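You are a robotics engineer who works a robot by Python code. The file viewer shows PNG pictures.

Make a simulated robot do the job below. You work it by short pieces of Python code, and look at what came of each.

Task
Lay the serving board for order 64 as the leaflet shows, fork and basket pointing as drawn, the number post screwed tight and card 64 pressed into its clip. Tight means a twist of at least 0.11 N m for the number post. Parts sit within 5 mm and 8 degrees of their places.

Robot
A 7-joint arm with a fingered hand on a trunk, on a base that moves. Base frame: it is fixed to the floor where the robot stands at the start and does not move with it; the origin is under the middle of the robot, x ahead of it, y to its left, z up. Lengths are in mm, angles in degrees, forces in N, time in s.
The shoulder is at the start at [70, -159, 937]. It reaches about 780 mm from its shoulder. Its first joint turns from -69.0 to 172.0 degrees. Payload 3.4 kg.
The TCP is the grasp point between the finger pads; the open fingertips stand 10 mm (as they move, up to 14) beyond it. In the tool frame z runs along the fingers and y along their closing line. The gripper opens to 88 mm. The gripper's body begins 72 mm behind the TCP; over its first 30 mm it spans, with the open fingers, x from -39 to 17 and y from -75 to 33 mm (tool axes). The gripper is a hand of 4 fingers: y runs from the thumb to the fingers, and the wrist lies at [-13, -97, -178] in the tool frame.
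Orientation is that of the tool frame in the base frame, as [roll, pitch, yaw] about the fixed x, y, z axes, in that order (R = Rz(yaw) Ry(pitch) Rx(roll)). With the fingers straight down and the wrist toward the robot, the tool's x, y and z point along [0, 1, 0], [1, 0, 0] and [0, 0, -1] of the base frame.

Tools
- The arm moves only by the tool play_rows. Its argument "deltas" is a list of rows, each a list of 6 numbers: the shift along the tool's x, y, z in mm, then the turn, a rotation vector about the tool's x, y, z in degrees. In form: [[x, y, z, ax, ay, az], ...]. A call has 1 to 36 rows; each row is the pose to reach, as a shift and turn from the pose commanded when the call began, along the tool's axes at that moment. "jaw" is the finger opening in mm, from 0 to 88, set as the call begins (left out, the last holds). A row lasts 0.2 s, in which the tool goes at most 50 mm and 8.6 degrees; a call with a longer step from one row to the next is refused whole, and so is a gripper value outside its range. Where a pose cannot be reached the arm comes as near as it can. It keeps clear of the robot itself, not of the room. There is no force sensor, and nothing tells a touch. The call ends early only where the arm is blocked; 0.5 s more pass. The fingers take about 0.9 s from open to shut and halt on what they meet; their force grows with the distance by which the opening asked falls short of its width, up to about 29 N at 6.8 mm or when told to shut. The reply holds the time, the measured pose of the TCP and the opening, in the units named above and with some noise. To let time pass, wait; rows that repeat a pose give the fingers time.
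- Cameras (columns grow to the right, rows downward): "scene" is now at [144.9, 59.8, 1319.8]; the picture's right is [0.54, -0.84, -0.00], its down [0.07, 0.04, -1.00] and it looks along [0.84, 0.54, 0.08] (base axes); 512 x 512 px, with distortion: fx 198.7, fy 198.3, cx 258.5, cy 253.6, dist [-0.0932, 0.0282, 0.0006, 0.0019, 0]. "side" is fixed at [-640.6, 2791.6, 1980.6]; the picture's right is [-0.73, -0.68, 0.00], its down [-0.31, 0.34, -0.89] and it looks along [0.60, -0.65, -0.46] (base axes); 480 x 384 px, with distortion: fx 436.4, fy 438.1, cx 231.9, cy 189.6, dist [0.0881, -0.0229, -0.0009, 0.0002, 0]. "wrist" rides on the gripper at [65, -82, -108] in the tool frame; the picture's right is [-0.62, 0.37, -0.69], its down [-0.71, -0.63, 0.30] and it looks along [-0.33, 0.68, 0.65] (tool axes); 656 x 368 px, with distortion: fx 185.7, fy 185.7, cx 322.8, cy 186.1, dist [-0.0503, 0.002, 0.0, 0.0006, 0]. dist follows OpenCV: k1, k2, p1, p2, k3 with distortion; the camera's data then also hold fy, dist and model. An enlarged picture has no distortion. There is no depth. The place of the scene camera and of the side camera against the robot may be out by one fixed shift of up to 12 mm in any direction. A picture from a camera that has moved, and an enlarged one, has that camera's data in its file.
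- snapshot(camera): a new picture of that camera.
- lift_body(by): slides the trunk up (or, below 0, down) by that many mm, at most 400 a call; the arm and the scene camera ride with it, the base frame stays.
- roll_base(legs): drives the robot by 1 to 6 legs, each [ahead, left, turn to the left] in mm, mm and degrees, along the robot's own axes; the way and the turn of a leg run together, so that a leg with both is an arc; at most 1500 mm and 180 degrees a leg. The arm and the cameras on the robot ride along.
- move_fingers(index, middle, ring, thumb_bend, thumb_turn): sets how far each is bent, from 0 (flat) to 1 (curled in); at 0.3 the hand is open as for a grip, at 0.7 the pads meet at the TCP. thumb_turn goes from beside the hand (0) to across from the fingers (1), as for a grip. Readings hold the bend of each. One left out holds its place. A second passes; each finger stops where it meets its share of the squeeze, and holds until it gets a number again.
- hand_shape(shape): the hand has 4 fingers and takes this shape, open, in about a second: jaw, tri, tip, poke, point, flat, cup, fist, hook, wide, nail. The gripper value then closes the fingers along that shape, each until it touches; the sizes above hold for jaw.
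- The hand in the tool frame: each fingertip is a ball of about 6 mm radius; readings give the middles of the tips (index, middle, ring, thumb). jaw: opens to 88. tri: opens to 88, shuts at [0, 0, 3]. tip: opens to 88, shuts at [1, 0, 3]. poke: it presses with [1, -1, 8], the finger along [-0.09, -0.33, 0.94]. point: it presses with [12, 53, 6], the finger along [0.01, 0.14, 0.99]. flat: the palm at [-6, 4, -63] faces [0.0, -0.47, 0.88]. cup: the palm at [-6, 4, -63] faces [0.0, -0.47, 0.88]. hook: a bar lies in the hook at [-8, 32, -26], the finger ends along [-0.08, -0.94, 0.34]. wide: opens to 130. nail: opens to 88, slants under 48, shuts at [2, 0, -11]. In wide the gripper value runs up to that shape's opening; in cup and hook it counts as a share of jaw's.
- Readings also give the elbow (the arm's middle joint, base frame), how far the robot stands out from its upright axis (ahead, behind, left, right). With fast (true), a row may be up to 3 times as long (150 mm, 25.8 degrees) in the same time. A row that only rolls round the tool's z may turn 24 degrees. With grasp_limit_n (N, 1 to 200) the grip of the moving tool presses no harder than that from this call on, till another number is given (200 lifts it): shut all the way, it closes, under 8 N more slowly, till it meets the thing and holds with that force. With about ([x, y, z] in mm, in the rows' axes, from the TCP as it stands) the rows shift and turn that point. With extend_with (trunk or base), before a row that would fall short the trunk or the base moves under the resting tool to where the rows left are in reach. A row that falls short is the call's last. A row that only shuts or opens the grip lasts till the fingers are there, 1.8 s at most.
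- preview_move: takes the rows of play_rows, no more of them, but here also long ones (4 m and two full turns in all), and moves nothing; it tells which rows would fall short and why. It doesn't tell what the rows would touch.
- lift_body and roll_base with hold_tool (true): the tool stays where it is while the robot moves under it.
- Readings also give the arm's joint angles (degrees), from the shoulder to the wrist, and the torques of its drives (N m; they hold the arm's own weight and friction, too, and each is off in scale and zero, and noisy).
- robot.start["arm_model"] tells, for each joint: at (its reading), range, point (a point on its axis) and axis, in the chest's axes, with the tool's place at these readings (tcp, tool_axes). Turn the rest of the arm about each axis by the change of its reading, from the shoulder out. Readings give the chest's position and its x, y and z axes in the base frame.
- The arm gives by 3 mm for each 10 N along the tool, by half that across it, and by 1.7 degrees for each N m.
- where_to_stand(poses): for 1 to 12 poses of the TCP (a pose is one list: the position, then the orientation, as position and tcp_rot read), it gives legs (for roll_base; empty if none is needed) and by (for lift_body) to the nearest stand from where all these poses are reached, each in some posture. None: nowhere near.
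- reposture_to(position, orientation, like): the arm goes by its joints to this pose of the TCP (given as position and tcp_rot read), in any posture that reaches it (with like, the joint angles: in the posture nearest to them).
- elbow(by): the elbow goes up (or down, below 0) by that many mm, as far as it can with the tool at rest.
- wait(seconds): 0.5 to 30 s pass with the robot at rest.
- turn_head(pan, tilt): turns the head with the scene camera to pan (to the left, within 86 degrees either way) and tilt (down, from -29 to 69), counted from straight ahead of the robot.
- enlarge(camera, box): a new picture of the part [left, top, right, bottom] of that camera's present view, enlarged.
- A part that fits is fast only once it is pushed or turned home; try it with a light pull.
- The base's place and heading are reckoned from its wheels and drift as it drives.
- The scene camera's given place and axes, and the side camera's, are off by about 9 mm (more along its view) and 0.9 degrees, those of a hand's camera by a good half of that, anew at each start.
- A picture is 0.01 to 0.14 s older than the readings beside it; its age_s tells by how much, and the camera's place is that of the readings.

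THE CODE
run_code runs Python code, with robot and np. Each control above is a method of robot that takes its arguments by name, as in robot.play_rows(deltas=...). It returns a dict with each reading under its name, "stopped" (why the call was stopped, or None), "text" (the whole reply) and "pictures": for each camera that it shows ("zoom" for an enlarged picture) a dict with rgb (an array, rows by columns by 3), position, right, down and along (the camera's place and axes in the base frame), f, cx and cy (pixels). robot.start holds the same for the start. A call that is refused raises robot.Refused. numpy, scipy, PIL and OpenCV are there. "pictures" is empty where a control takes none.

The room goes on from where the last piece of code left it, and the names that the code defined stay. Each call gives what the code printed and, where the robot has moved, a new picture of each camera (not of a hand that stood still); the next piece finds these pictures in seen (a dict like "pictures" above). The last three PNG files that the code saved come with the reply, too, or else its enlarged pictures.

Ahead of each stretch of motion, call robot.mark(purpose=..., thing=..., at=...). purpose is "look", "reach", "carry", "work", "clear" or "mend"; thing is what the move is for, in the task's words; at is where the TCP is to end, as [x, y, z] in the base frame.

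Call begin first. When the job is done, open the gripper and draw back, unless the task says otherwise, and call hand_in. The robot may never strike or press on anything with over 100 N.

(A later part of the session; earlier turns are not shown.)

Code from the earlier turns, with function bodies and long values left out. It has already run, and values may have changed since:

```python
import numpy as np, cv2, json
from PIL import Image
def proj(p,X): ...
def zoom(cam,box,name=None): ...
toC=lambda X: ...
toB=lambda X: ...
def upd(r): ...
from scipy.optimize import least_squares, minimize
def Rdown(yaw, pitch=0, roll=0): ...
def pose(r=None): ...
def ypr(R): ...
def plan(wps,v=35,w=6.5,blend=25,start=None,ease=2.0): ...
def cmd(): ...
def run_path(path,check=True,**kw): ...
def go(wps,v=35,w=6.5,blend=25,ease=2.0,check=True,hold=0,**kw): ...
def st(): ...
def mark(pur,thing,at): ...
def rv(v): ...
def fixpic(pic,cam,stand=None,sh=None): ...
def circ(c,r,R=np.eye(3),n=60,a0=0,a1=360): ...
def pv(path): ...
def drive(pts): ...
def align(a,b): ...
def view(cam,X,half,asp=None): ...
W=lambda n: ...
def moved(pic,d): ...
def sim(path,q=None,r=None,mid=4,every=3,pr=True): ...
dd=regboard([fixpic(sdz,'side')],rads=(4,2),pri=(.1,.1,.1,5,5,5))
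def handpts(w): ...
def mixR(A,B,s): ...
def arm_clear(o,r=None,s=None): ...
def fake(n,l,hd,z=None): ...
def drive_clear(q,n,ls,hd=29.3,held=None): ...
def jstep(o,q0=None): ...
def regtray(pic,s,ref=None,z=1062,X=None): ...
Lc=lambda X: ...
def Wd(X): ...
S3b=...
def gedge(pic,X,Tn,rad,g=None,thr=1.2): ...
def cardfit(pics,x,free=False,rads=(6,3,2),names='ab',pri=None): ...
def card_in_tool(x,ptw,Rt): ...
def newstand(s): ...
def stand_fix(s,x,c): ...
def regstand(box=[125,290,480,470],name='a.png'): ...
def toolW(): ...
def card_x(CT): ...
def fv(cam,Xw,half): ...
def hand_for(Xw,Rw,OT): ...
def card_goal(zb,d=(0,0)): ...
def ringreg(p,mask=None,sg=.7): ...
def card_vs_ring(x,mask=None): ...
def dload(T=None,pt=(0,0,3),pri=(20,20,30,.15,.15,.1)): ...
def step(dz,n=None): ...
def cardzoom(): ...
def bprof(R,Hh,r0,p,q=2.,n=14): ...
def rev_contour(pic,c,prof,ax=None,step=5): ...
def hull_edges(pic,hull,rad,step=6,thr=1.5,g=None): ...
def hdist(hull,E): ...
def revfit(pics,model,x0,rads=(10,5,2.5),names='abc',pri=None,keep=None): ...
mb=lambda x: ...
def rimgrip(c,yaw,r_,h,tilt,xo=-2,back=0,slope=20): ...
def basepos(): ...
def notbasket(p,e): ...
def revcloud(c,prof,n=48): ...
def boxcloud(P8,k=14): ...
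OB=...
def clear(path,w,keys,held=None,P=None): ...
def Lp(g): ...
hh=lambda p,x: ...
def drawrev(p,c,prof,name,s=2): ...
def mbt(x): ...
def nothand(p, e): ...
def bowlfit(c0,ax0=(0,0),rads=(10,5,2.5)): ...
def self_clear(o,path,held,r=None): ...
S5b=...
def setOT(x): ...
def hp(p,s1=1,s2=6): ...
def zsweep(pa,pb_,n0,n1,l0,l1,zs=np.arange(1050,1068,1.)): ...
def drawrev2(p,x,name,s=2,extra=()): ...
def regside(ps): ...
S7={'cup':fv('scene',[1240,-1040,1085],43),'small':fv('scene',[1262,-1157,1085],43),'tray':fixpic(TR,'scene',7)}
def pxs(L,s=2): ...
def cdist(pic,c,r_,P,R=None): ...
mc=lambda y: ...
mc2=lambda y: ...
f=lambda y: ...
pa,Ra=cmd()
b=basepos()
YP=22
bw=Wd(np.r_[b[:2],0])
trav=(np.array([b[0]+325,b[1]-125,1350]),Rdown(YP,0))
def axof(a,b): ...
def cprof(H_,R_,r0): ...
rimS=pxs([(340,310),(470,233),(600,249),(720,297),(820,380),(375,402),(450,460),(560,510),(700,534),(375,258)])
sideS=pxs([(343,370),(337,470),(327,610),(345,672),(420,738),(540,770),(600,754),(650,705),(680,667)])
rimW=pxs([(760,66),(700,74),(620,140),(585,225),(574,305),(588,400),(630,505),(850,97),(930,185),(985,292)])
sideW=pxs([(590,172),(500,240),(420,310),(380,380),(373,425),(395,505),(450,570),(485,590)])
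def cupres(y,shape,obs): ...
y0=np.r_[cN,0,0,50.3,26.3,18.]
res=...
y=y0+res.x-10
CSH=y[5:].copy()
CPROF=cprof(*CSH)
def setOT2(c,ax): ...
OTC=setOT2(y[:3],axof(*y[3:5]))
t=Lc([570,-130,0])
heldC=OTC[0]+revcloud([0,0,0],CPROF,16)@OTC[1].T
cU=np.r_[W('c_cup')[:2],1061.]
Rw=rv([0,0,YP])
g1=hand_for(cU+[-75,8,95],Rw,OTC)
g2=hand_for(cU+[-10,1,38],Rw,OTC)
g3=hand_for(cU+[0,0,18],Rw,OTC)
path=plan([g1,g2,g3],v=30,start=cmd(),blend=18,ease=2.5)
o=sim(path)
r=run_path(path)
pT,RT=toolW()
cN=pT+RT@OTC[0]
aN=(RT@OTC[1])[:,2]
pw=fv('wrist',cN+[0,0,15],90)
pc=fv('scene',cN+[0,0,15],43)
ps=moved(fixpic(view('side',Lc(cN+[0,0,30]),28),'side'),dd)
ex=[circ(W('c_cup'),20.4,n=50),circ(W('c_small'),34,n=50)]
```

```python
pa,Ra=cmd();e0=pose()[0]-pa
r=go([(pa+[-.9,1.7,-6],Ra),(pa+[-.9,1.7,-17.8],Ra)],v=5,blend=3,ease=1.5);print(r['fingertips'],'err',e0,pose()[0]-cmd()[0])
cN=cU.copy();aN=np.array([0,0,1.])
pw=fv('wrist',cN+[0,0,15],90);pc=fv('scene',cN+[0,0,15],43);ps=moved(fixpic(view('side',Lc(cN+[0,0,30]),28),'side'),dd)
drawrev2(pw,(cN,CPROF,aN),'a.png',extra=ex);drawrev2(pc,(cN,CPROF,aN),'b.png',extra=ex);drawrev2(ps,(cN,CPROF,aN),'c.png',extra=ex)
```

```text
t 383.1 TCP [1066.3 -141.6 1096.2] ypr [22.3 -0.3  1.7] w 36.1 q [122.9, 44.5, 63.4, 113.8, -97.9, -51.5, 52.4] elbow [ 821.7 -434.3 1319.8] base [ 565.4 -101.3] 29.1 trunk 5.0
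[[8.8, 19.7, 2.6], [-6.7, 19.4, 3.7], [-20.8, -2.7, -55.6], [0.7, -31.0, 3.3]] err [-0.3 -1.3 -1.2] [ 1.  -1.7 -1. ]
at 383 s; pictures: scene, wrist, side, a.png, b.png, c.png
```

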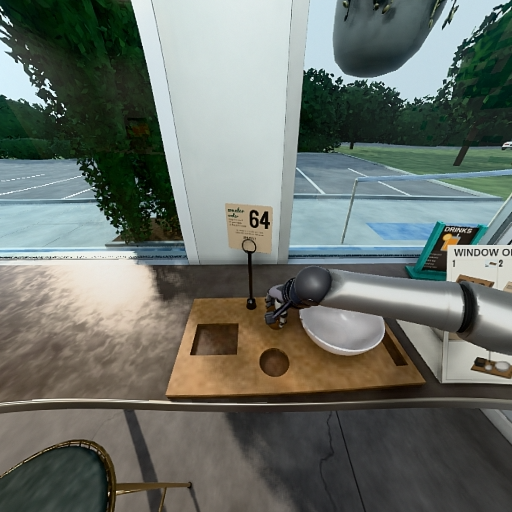

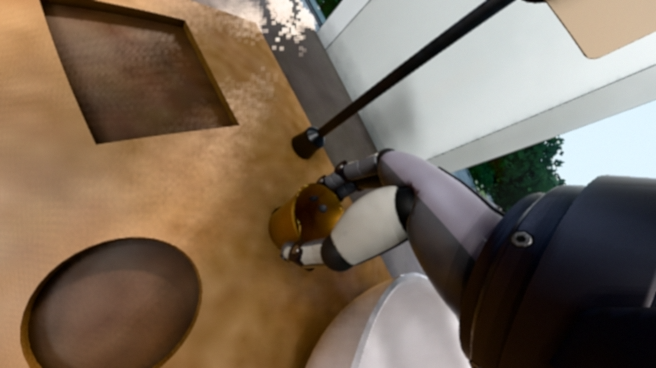

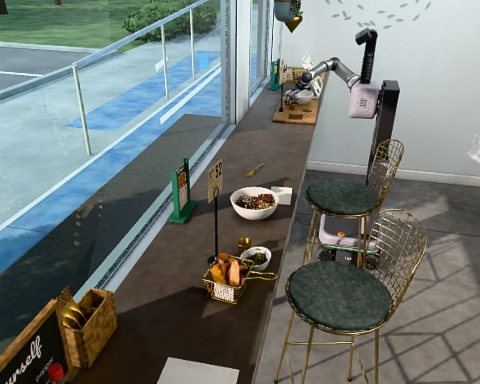

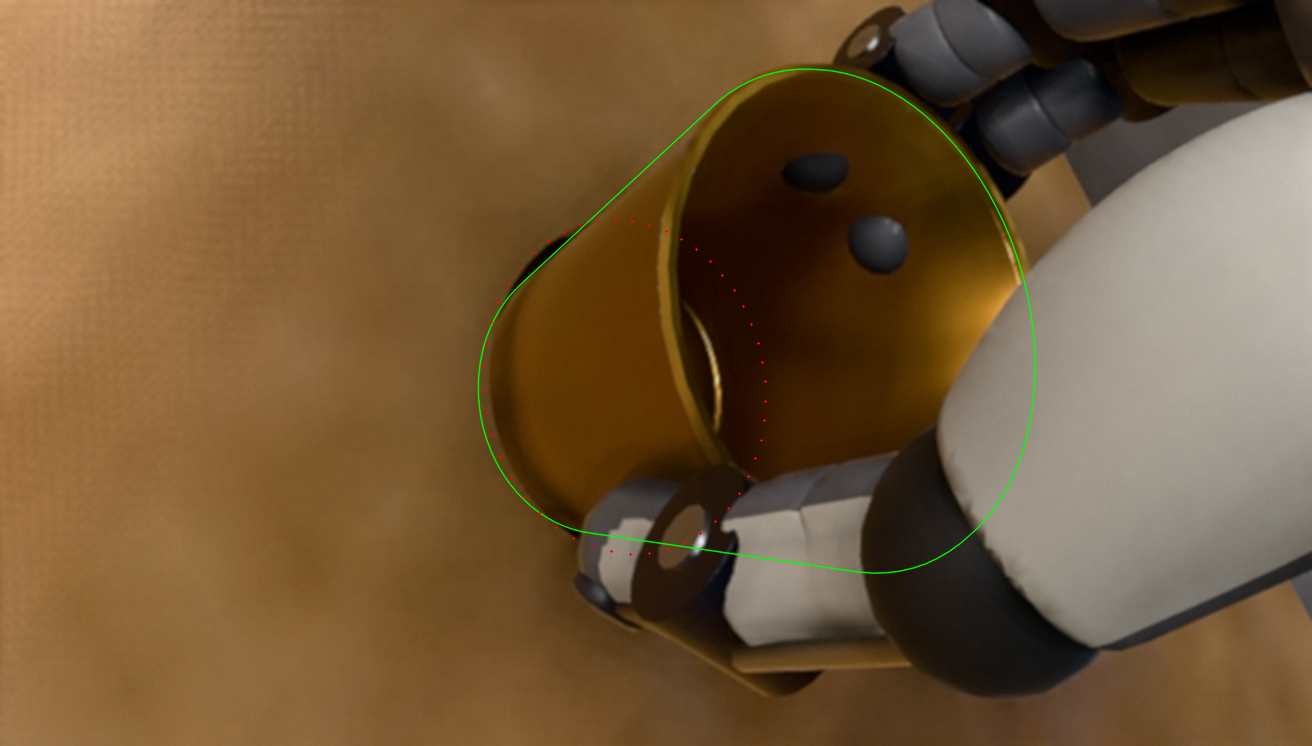

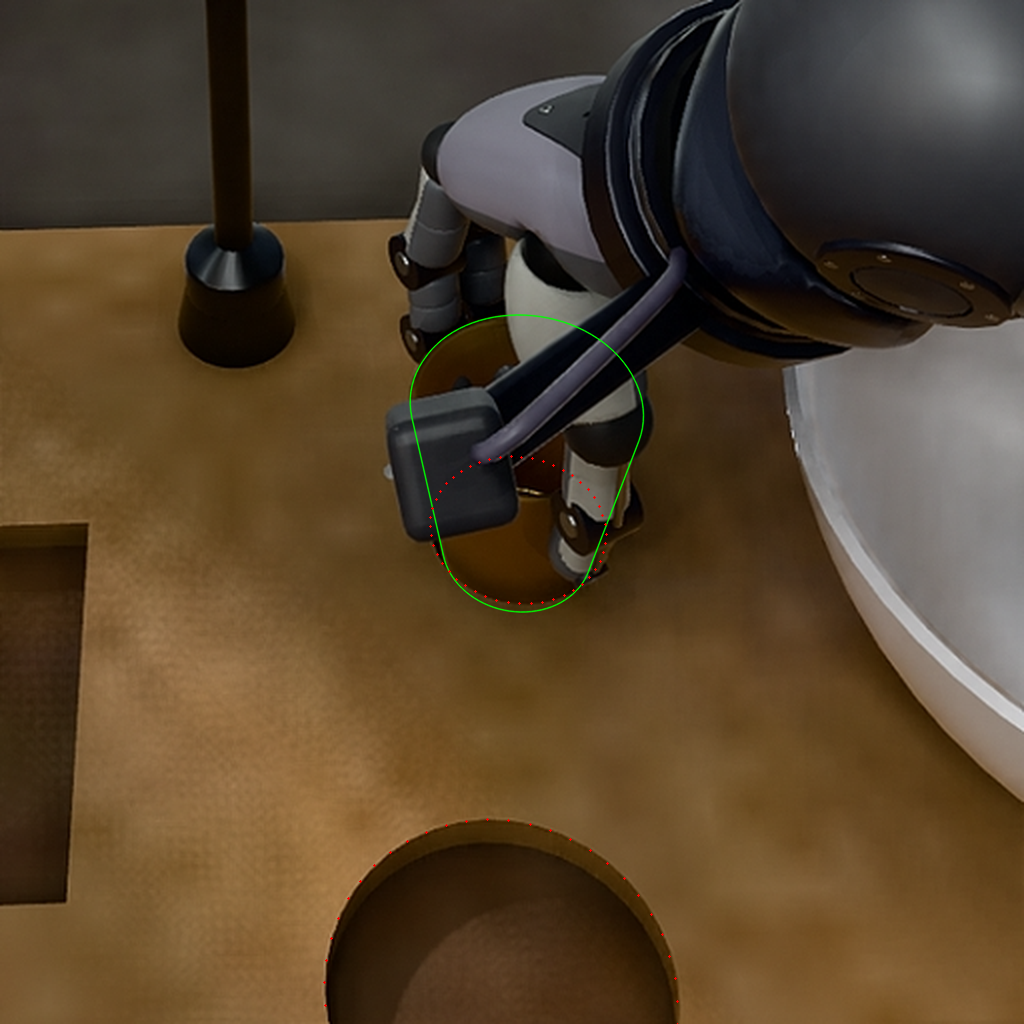

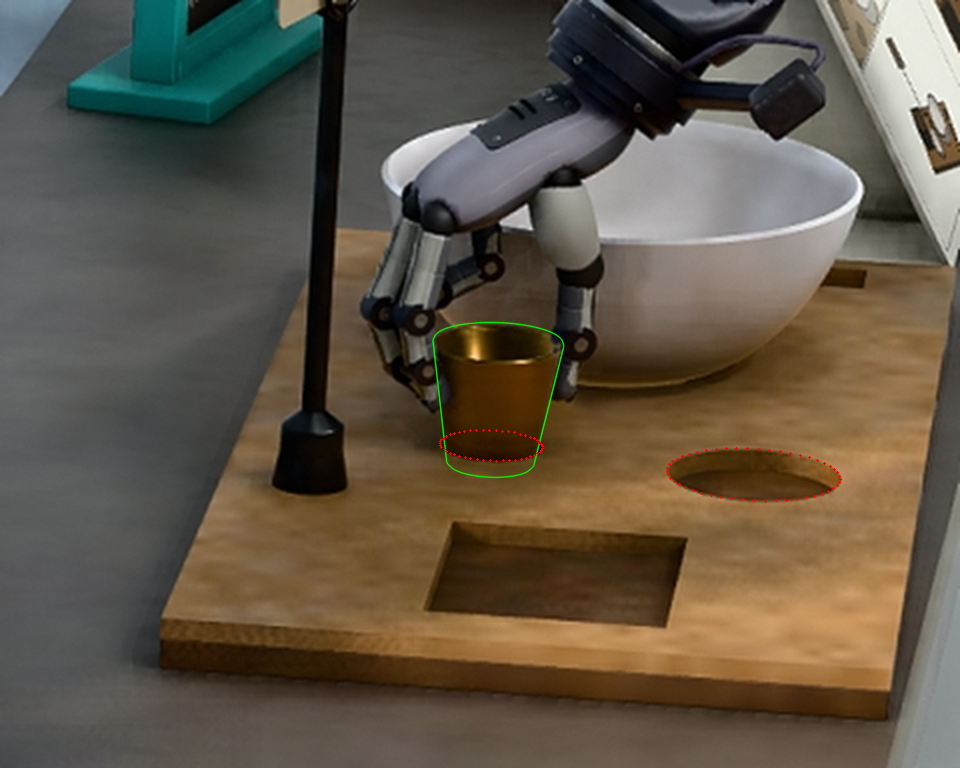

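```python
for nm,p_ in (('a.png',S7['small2']),('b.png',S5b['ws']),('c.png',S7['ws'])):
    im=Image.fromarray(p_['rgb']);im.resize((im.width*2,im.height*2),Image.LANCZOS).save(nm)
```

```text
at 383 s; pictures: a.png, b.png, c.png
```

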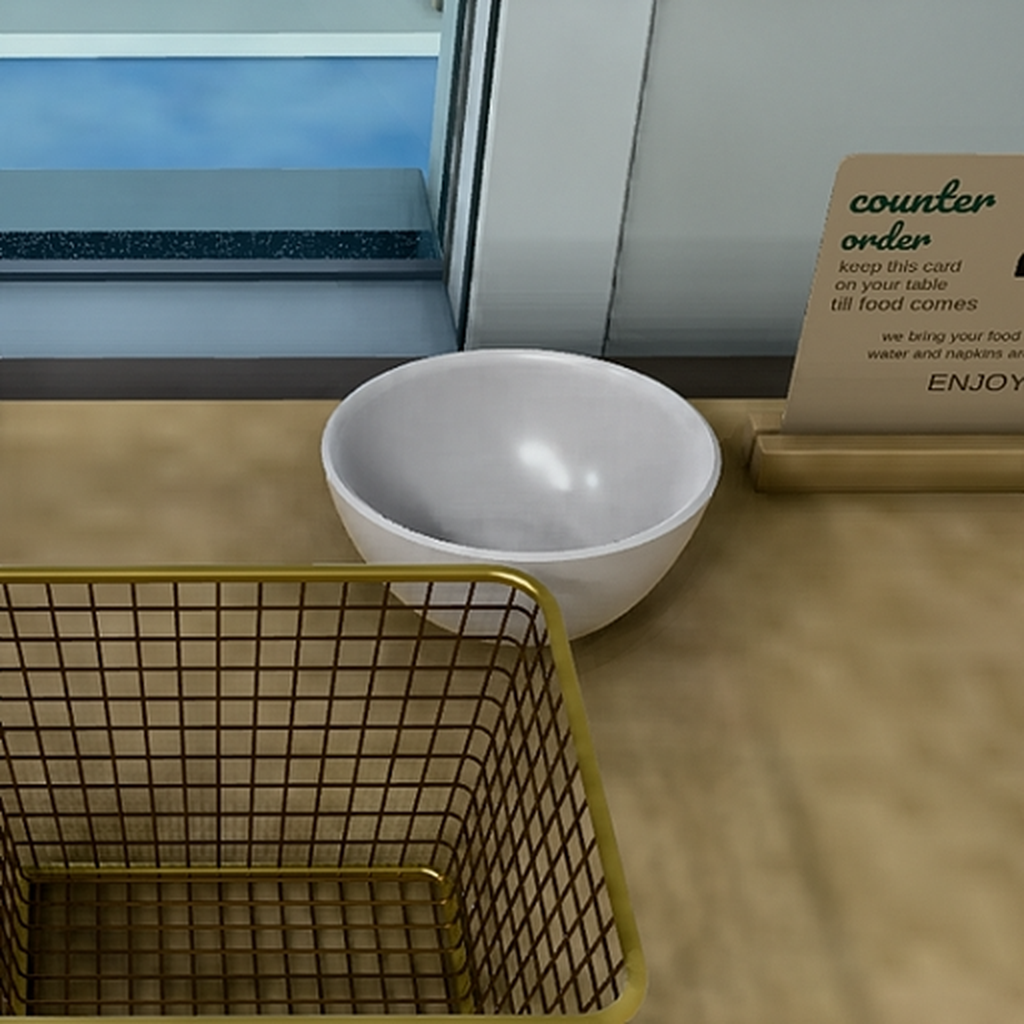

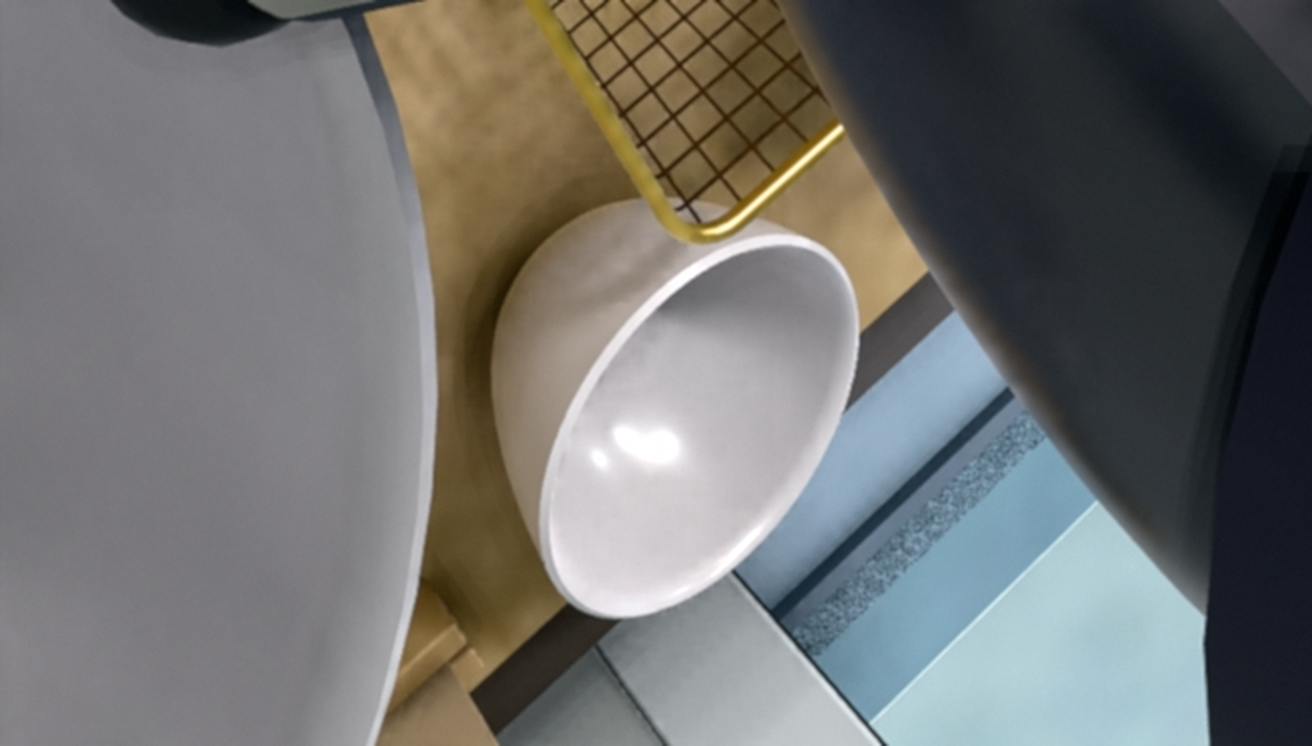

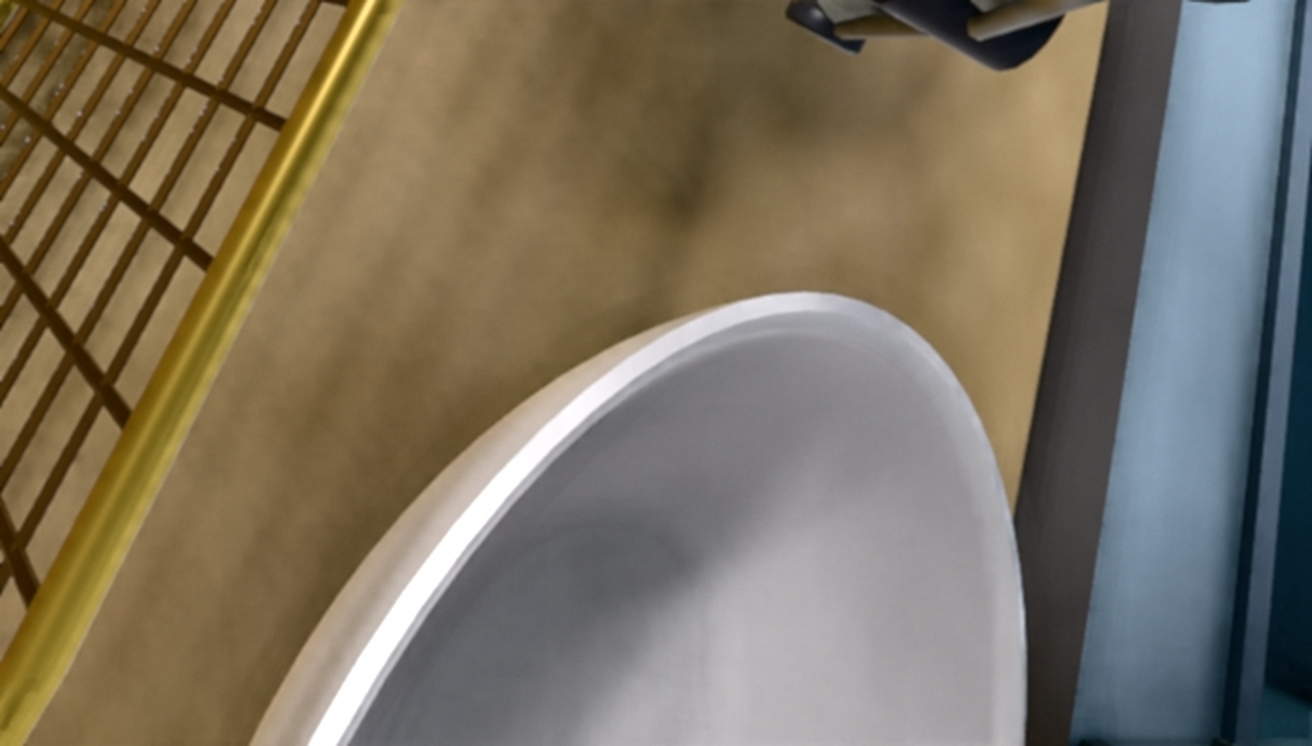

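```python
def sbowl(y,nz=12,na=72):
    # y: foot n,l,z ; H,R,r0,p ; rim slope along n,l ; rim centre offset n,l
    a=np.linspace(0,2*np.pi,na,endpoint=False);pr=bprof(y[4],y[3],y[5],y[6],n=nz);out=[]
    for z,r_ in pr:
        t=z/y[3];dx,dy=r_*np.cos(a),r_*np.sin(a)
        out.append(np.c_[y[0]+dx+y[9]*t,y[1]+dy+y[10]*t,y[2]+z+t*(dx*y[7]+dy*y[8])/100])
    return np.array(out)
def phull(p,X): return cv2.convexHull(proj(p,toB(X.reshape(-1,3))).astype(np.float32))[:,0]
def drawpts(p,X,name,curves=(),pts=(),s=2):
    im=np.array(Image.fromarray(p['rgb']).resize((p['rgb'].shape[1]*s,p['rgb'].shape[0]*s),Image.LANCZOS))
    if X is not None: cv2.polylines(im,[np.round(((phull(p,X)+.5)*s-.5)*16).astype(np.int32)],True,(0,255,0),1,cv2.LINE_AA,4)
    for L in curves: cv2.polylines(im,[np.round(((proj(p,toB(L))+.5)*s-.5)*16).astype(np.int32)],False,(0,255,255),1,cv2.LINE_AA,4)
    for L in pts:
        for u,v in (proj(p,toB(L))+.5)*s-.5: cv2.circle(im,(int(round(u)),int(round(v))),1,(255,0,0),-1)
    Image.fromarray(im).save(name)
SOBS=[(S7['small2'],pxs([(321,447),(350,395),(420,361),(520,349),(620,366),(690,405),(721,460),(690,520),(620,552),(520,563),(420,545),(350,502)]),pxs([(340,515),(360,555),(400,600),(450,630),(510,644),(575,638),(630,610),(675,560),(705,505)])),
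(S5b['ws'],pxs([(780,234),(835,255),(859,330),(835,440),(770,535),(690,595),(625,618),(560,590),(539,520),(565,415),(630,315),(700,258)]),pxs([(630,200),(560,228),(510,290),(492,380),(505,470),(530,535),(735,210)])),
(S7['ws'],pxs([(805,292),(890,315),(970,400),(1015,530),(1027,660),(700,318),(580,395),(470,505),(370,640),(310,740)]),pxs([(600,352),(480,435),(370,552),(290,670),(255,735)]))]
def sres(y,obs):
    X=sbowl(y);out=[]
    for p_,rm,sd in obs:
        s_=np.linalg.norm(toC(p_['position'])-y[:3])/p_['f']
        if rm is not None: out.append(hdist(phull(p_,X[-1]),rm)*s_)
        if sd is not None: out.append(hdist(phull(p_,X),sd)*s_)
    return np.concatenate(out)
y0=np.array([1258,-1157,1056.5,52,51,20,.8,-10,-10,0,0]);scl=np.array([1,1,1,1,1,1,.02,1,1,1,1]);pri=np.array([30,30,1,30,30,8,.15,30,30,4,4])
res=least_squares(lambda d:np.r_[sres(y0+(d-10)*scl,SOBS)/.5,(d-10)*scl/pri],np.full(11,10.),diff_step=.02,loss='soft_l1');ys=y0+(res.x-10)*scl;print(ys.round(2).tolist(),np.abs(res.fun).mean())
X=sbowl(ys);print(X[-1].min(0),X[-1].max(0),np.round(bprof(ys[4],ys[3],ys[5],ys[6],n=12),1).tolist())
for (p_,_,_),nm in zip(SOBS,'abc'): drawpts(p_,X,nm+'.png',curves=[X[-1]],pts=[X[0]])
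```

```text
[1266.12, -1156.46, 1056.73, 50.89, 51.17, 12.12, 0.79, -14.68, -6.39, -0.87, 0.32] 1.023862669788331
[ 1214.1 -1207.3  1099.4] [ 1316.4 -1105.   1115.8] [[0.0, 12.1], [1.1, 19.4], [3.3, 24.8], [6.4, 29.4], [10.1, 33.5], [14.4, 37.3], [19.3, 40.6], [24.7, 43.5], [30.6, 46.1], [36.9, 48.2], [43.7, 49.9], [50.9, 51.2]]
at 383 s; pictures: a.png, b.png, c.png
```

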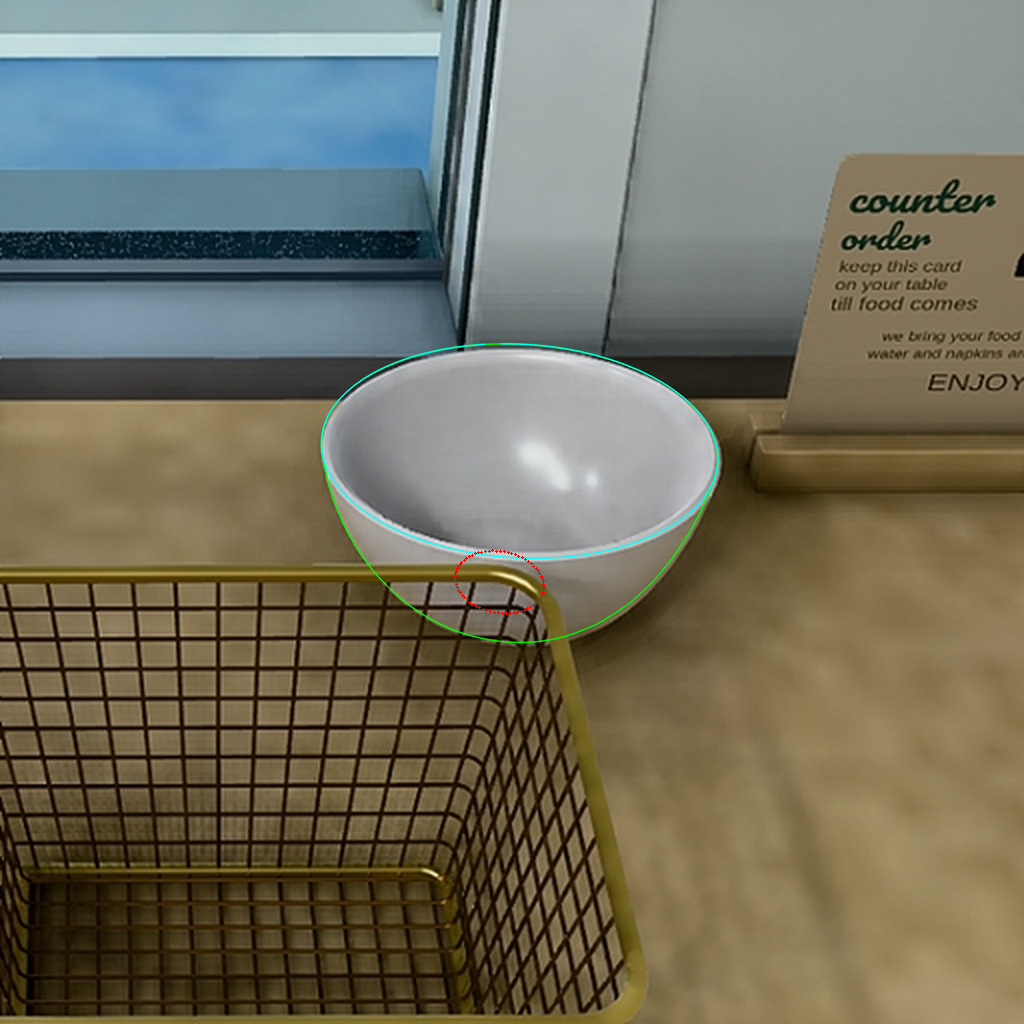

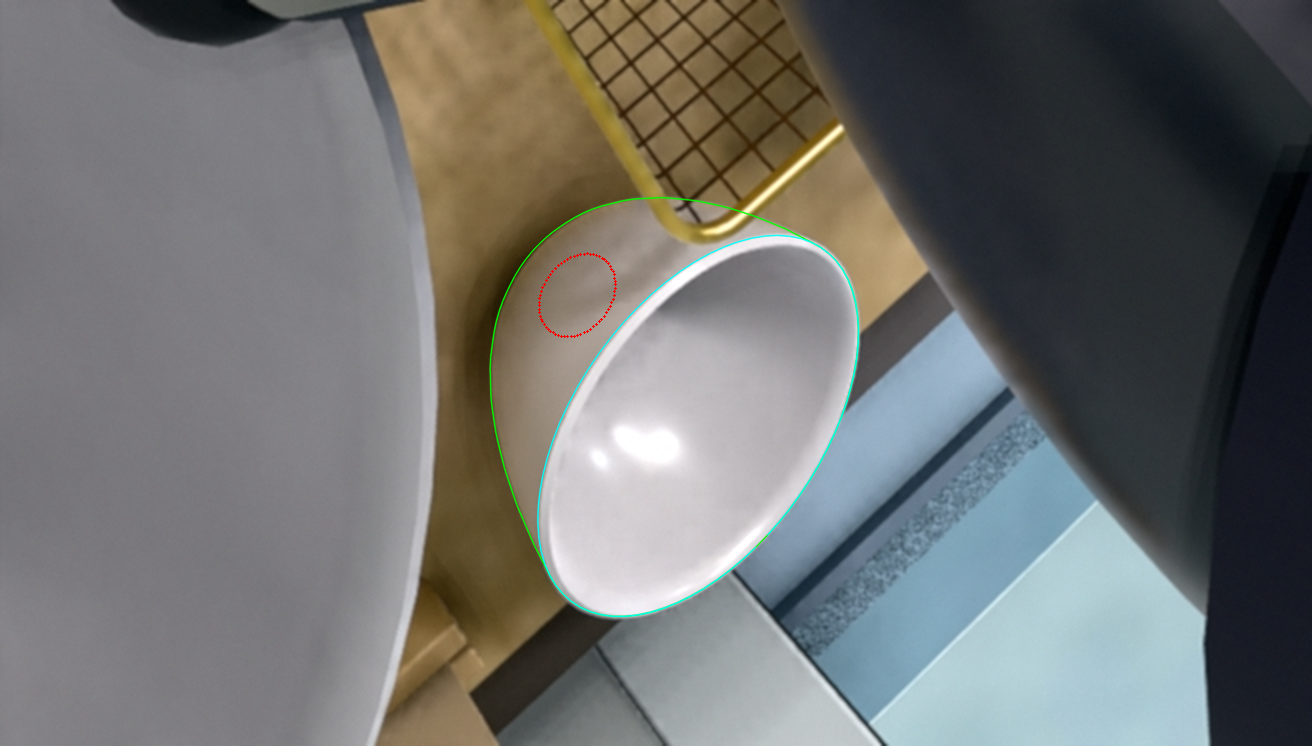

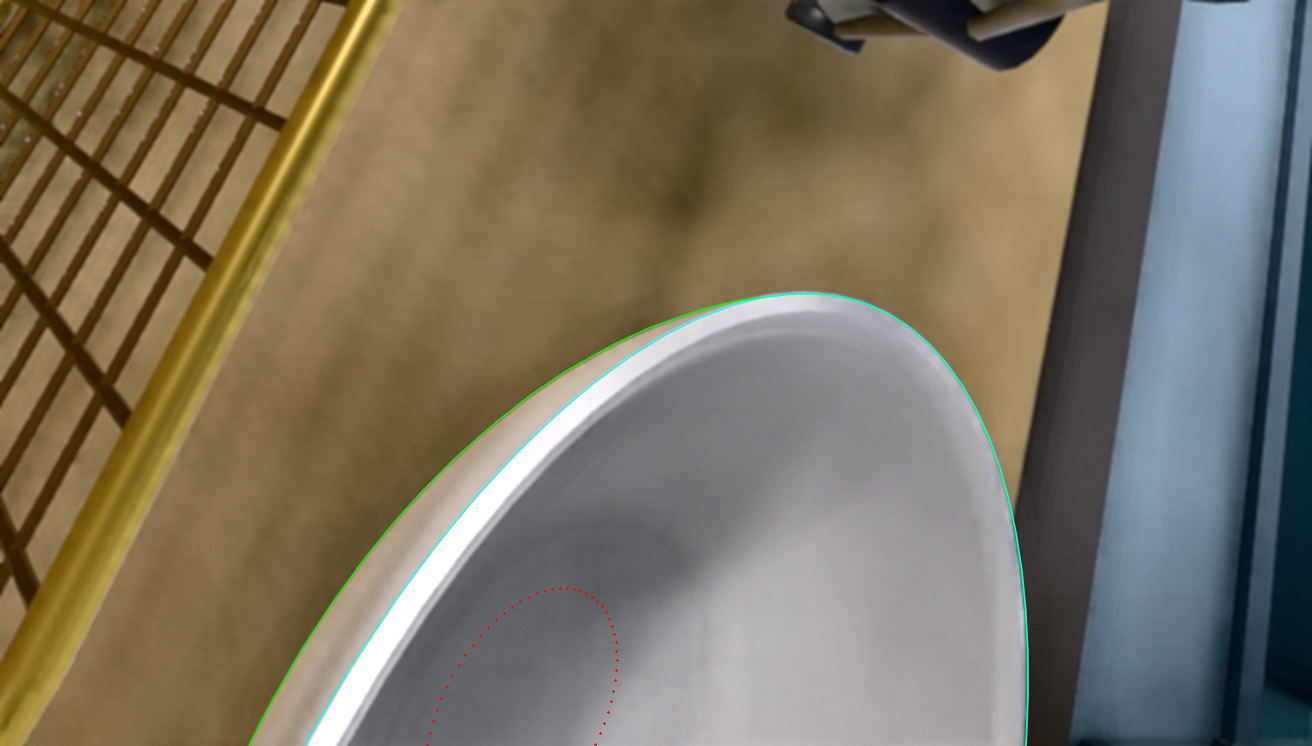

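```python
OB['cup']=revcloud(cU,[(z,np.interp(z,[0,51],[17.4,26])) for z in (8,20,30,40,51)],36);OB['small']=sbowl(ys,8,48).reshape(-1,3)
pa,Ra=cmd();b=basepos();YS=100
trav=(np.array([b[0]+325,b[1]-135,1345]),Rdown(YS-15,-10))
yv=Ra[:,1]
path=plan([(pa-yv*4+[0,0,8],Ra),(pa-yv*5+[0,0,40],Ra),(pa+[-85,0,105],mixR(Ra,trav[1],.2)),trav],v=34,w=8,start=cmd(),blend=12);o=sim(path)
print(len(path),pv(path),jstep(o))
def handtri(w):
    P=handpts(w);P=P[~((P[:,0]==-23)&(P[:,2]>-50))];return np.vstack([P,[[-21,-4,-50,8],[-22,15,-40,9]]])
clear([cmd()]+path,72,['cup','big','card'],P=handtri(72))
bw=Wd(np.r_[b[:2],0]);res=[]
for t in np.linspace(0,1,12):
    c=Lc(np.r_[bw[:2]+(np.array([648,-1040])-bw[:2])*t,0]);res.append(drive_clear(o[-1][0],c[0],[c[1]],29.7)[0].tolist())
print(np.min(res,0))
t=Lc([648,-1040,0]);rr=fake(t[0],t[1],29.5);s0=(trav[0]+np.r_[t[:2]-b[:2],0],trav[1])
cS=np.r_[ys[0]-.6,ys[1]+.2,1056.7]
gp=Lp(rimgrip(cS,YS,46.5,35,35,xo=0));gq=Lp(rimgrip(cS,YS,46.5,35,35,xo=0,back=55,slope=15))
pp=plan([(gq[0]+[-30,-10,55],gq[1]),gq,gp],start=s0);oo=sim(pp,q=o[-1][0],r=rr);print(arm_clear(oo,rr));clear(pp,34,['bask','c46','small'],P=handtri(34))
```

```text
0 [124.  45.  64. 114. -97. -52.  52.] 0.0 el [ 818. -438. 1322.] wr [ 979. -195. 1282.]
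3 [131.  50.  71. 118. -83. -60.  41.] 0.0 el [ 790. -453. 1339.] wr [ 940. -201. 1352.]
6 [135.  57.  81. 118. -64. -71.  17.] 0.0 el [ 761. -474. 1336.] wr [ 908. -234. 1420.]
9 [137.  58.  89. 107. -47. -89. -11.] 0.0 el [ 751. -479. 1338.] wr [ 902. -280. 1491.]
12 [ 139.   56.   92.   97.  -38. -102.  -24.] 0.0 el [ 750. -473. 1350.] wr [ 897. -302. 1537.]
13 every row is in reach 11.5
cup [5, 8, 13, 30, 50, 71, 94, 119, 144, 171, 199, 227, 249, 256]
big [21, 20, 22, 27, 41, 62, 79, 95, 114, 133, 152, 173, 189, 194]
card [36, 38, 39, 48, 54, 69, 84, 99, 118, 136, 155, 174, 190, 195]
[170  67]
0 [ 139.   56.   91.   98.  -38. -102.  -24.] 0.0 el [  829. -1377.  1350.] wr [  975. -1200.  1534.]
3 [133.  44.  84.  89. -47. -99. -36.] 0.0 el [  875. -1336.  1361.] wr [ 1059. -1149.  1494.]
6 [126.  28.  77.  70. -54. -98. -51.] 0.0 el [  926. -1265.  1361.] wr [ 1147. -1092.  1447.]
9 [116.   6.  70.  38. -59. -99. -70.] 0.0 el [  968. -1163.  1326.] wr [ 1227. -1041.  1390.]
12 [107.   5.  66.  36. -60. -91. -72.] 0.0 el [  982. -1159.  1284.] wr [ 1253. -1045.  1303.]
13 [106.   6.  65.  37. -60. -89. -72.] 0.0 el [  983. -1162.  1281.] wr [ 1253. -1047.  1295.]
[293, 293, 272, 248, 226, 208, 194, 181, 166, 149, 137, 141, 152, 156]
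bask [177, 164, 150, 134, 119, 104, 85, 63, 48, 42, 47, 49, 49, 50]
c46 [353, 330, 301, 272, 242, 213, 186, 162, 143, 130, 125, 119, 113, 110]
small [304, 280, 247, 216, 185, 156, 129, 104, 84, 62, 37, 15, 12, 13]
at 383 s; pictures: scene, wrist, side
```

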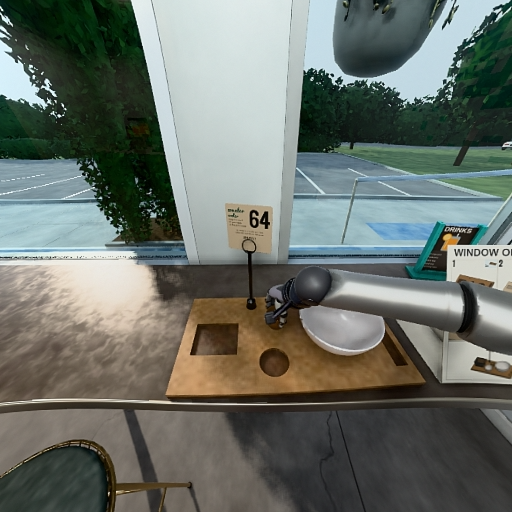

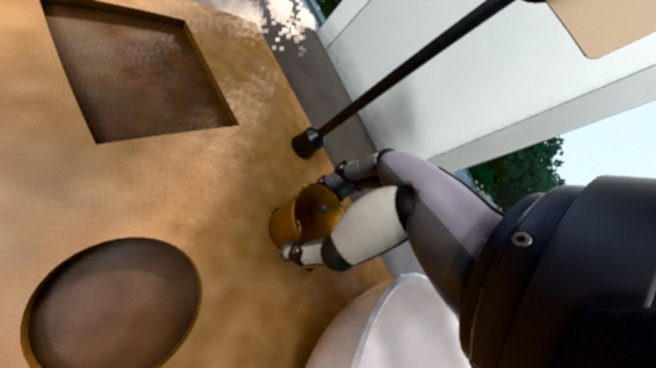

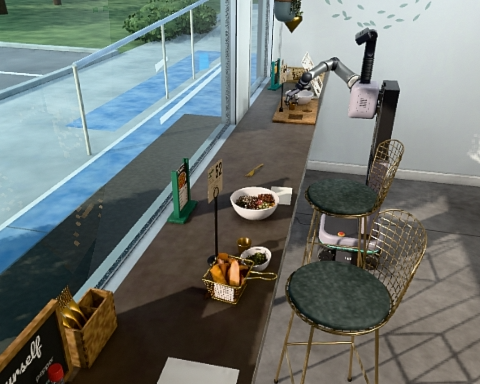

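```python
path=plan([(pa-yv*4+[0,0,8],Ra),(pa-yv*5+[0,0,44],Ra),(pa+[-85,0,108],mixR(Ra,trav[1],.2)),trav],v=30,w=7.5,start=cmd(),blend=12,ease=3)
mark('clear','gold cup',trav[0])
r=upd(robot.play_rows(deltas=[[0]*6],jaw=72));print(r['fingertips']);assert r['width']>66
r=run_path(path);st()
pc=fv('scene',cU+[0,0,15],43);ps=moved(fixpic(view('side',Lc(cU+[0,0,30]),28),'side'),dd)
drawrev2(pc,(cU,CPROF),'a.png',extra=ex);drawrev2(ps,(cU,CPROF),'b.png',extra=ex)
```

```text
[[8.1, 42.3, 4.3], [-7.5, 40.3, 3.0], [-21.5, -5.4, -47.7], [0.7, -42.7, 3.2]]
t 388.0 TCP [ 890.4 -237.8 1342.7] ypr [84.9  9.8  0.1] w 72.7 q [139.2, 56.0, 91.9, 97.2, -37.9, -102.0, -24.4] elbow [ 746.6 -473.1 1351.3] base [ 565.4 -101.3] 29.1 trunk 5.0
at 388 s; pictures: scene, wrist, side, a.png, b.png
```

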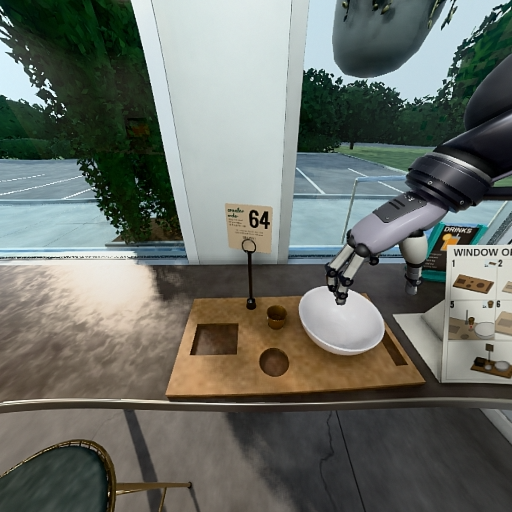

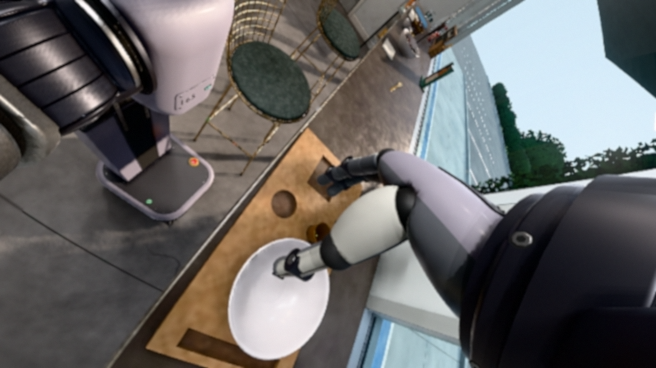

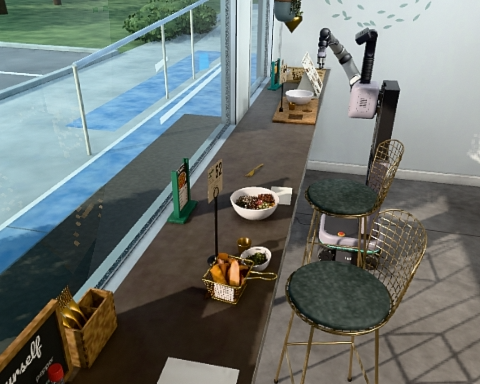

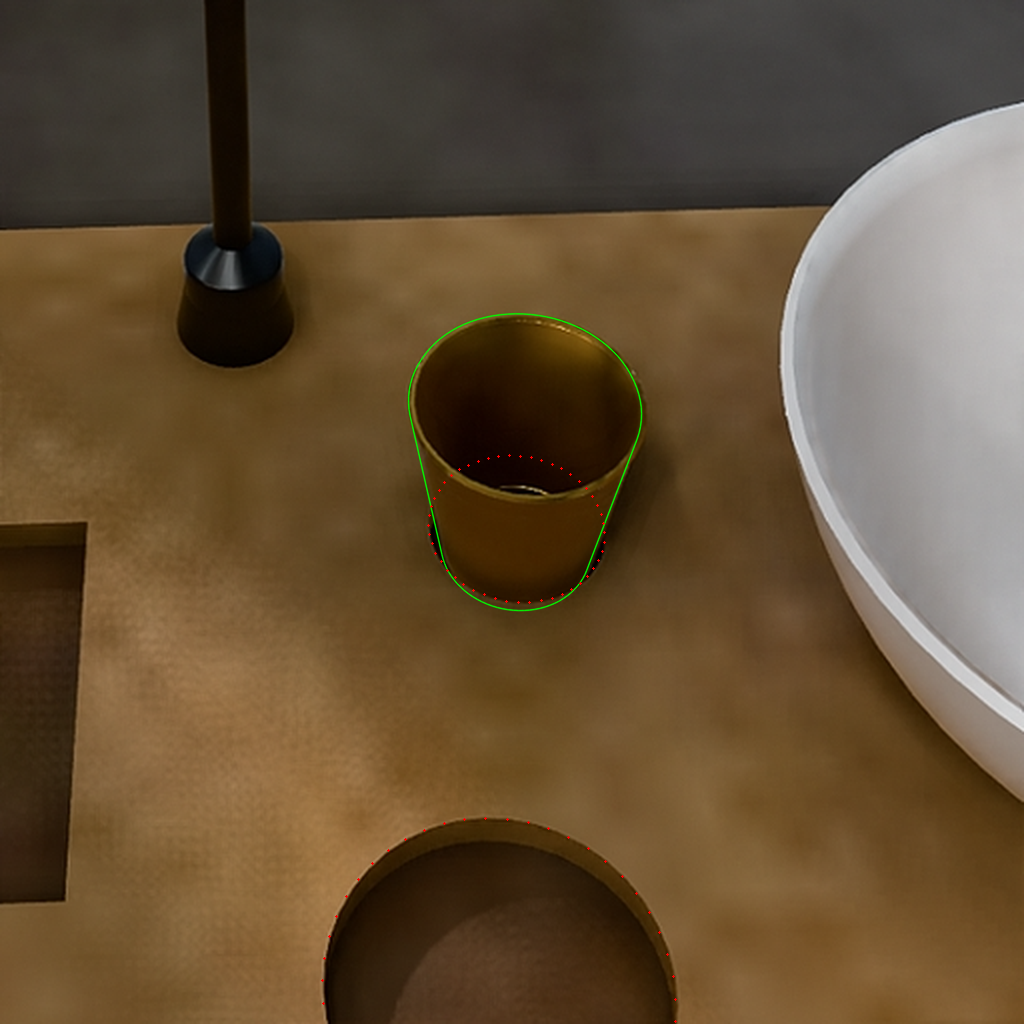

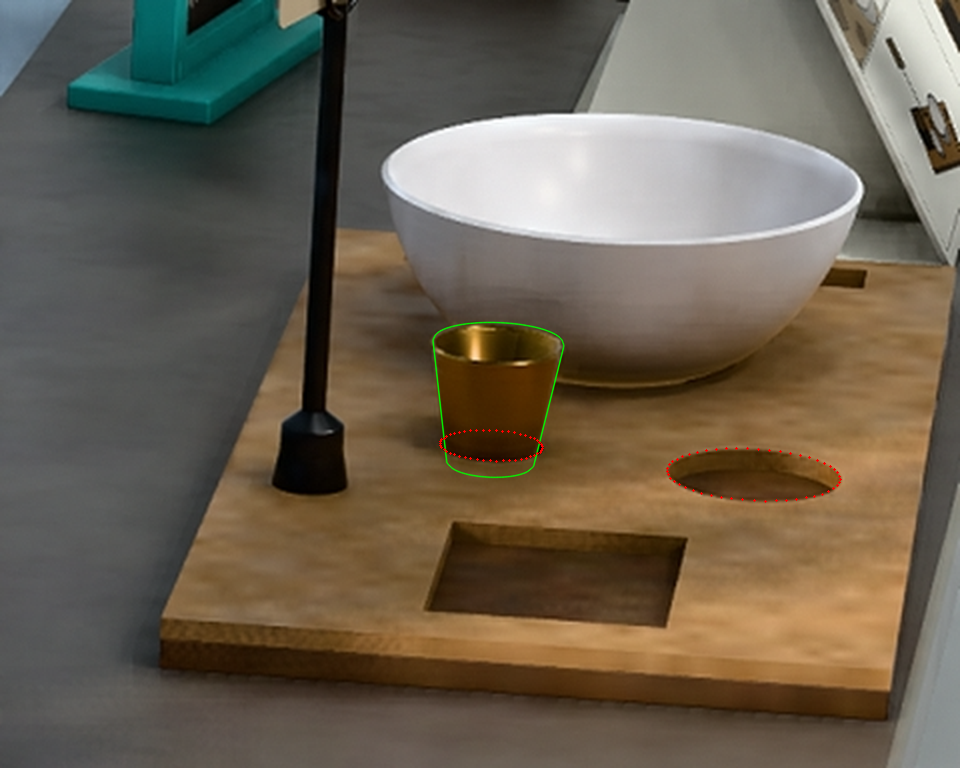

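```python
t=Lc([652,-1025,0])
mark('reach','small bowl',pose()[0]+np.r_[t[:2]-basepos()[:2],0])
r=drive([(t[0],t[1],29.5)]);print(r['stopped'])
newstand(9);TR=zoom('scene',[200,255,450,445]);regtray(TR,9,ref=S3b['tray'])
print(Wd(np.r_[basepos()[:2],0]))
S9={'small':fv('scene',[1262,-1157,1085],43),'tray':fixpic(TR,'scene',9),'bask':fv('scene',[1090,-1078,1110],55)}
X=sbowl(ys);drawpts(S9['small'],X,'a.png',curves=[X[-1]])
for nm,bx in (('b.png',[15,330,115,400]),('c.png',[100,335,220,440])):
    im=Image.fromarray(zoom('scene',bx)['rgb']);im.resize((im.width*2,im.height*2),Image.LANCZOS).save(nm)
```

```text
t 393.1 TCP [  962.5 -1136.3  1345.5] ypr [85.6  9.8  0.2] w 72.7 q [139.3, 55.9, 91.9, 97.1, -37.9, -102.1, -24.4] elbow [  823.8 -1371.   1350.6] base [  633.7 -1000.8] 29.5 trunk 5.0
[386.0, 256.0, 256.0, 442.0]
None
stand 9 SC [25.14, -14.94, -0.2] ncc 0.86 last [0.01, -0.04, -0.01]
[  648.5 -1026.1     0. ]
at 393 s; pictures: scene, wrist, side, a.png, b.png, c.png
```

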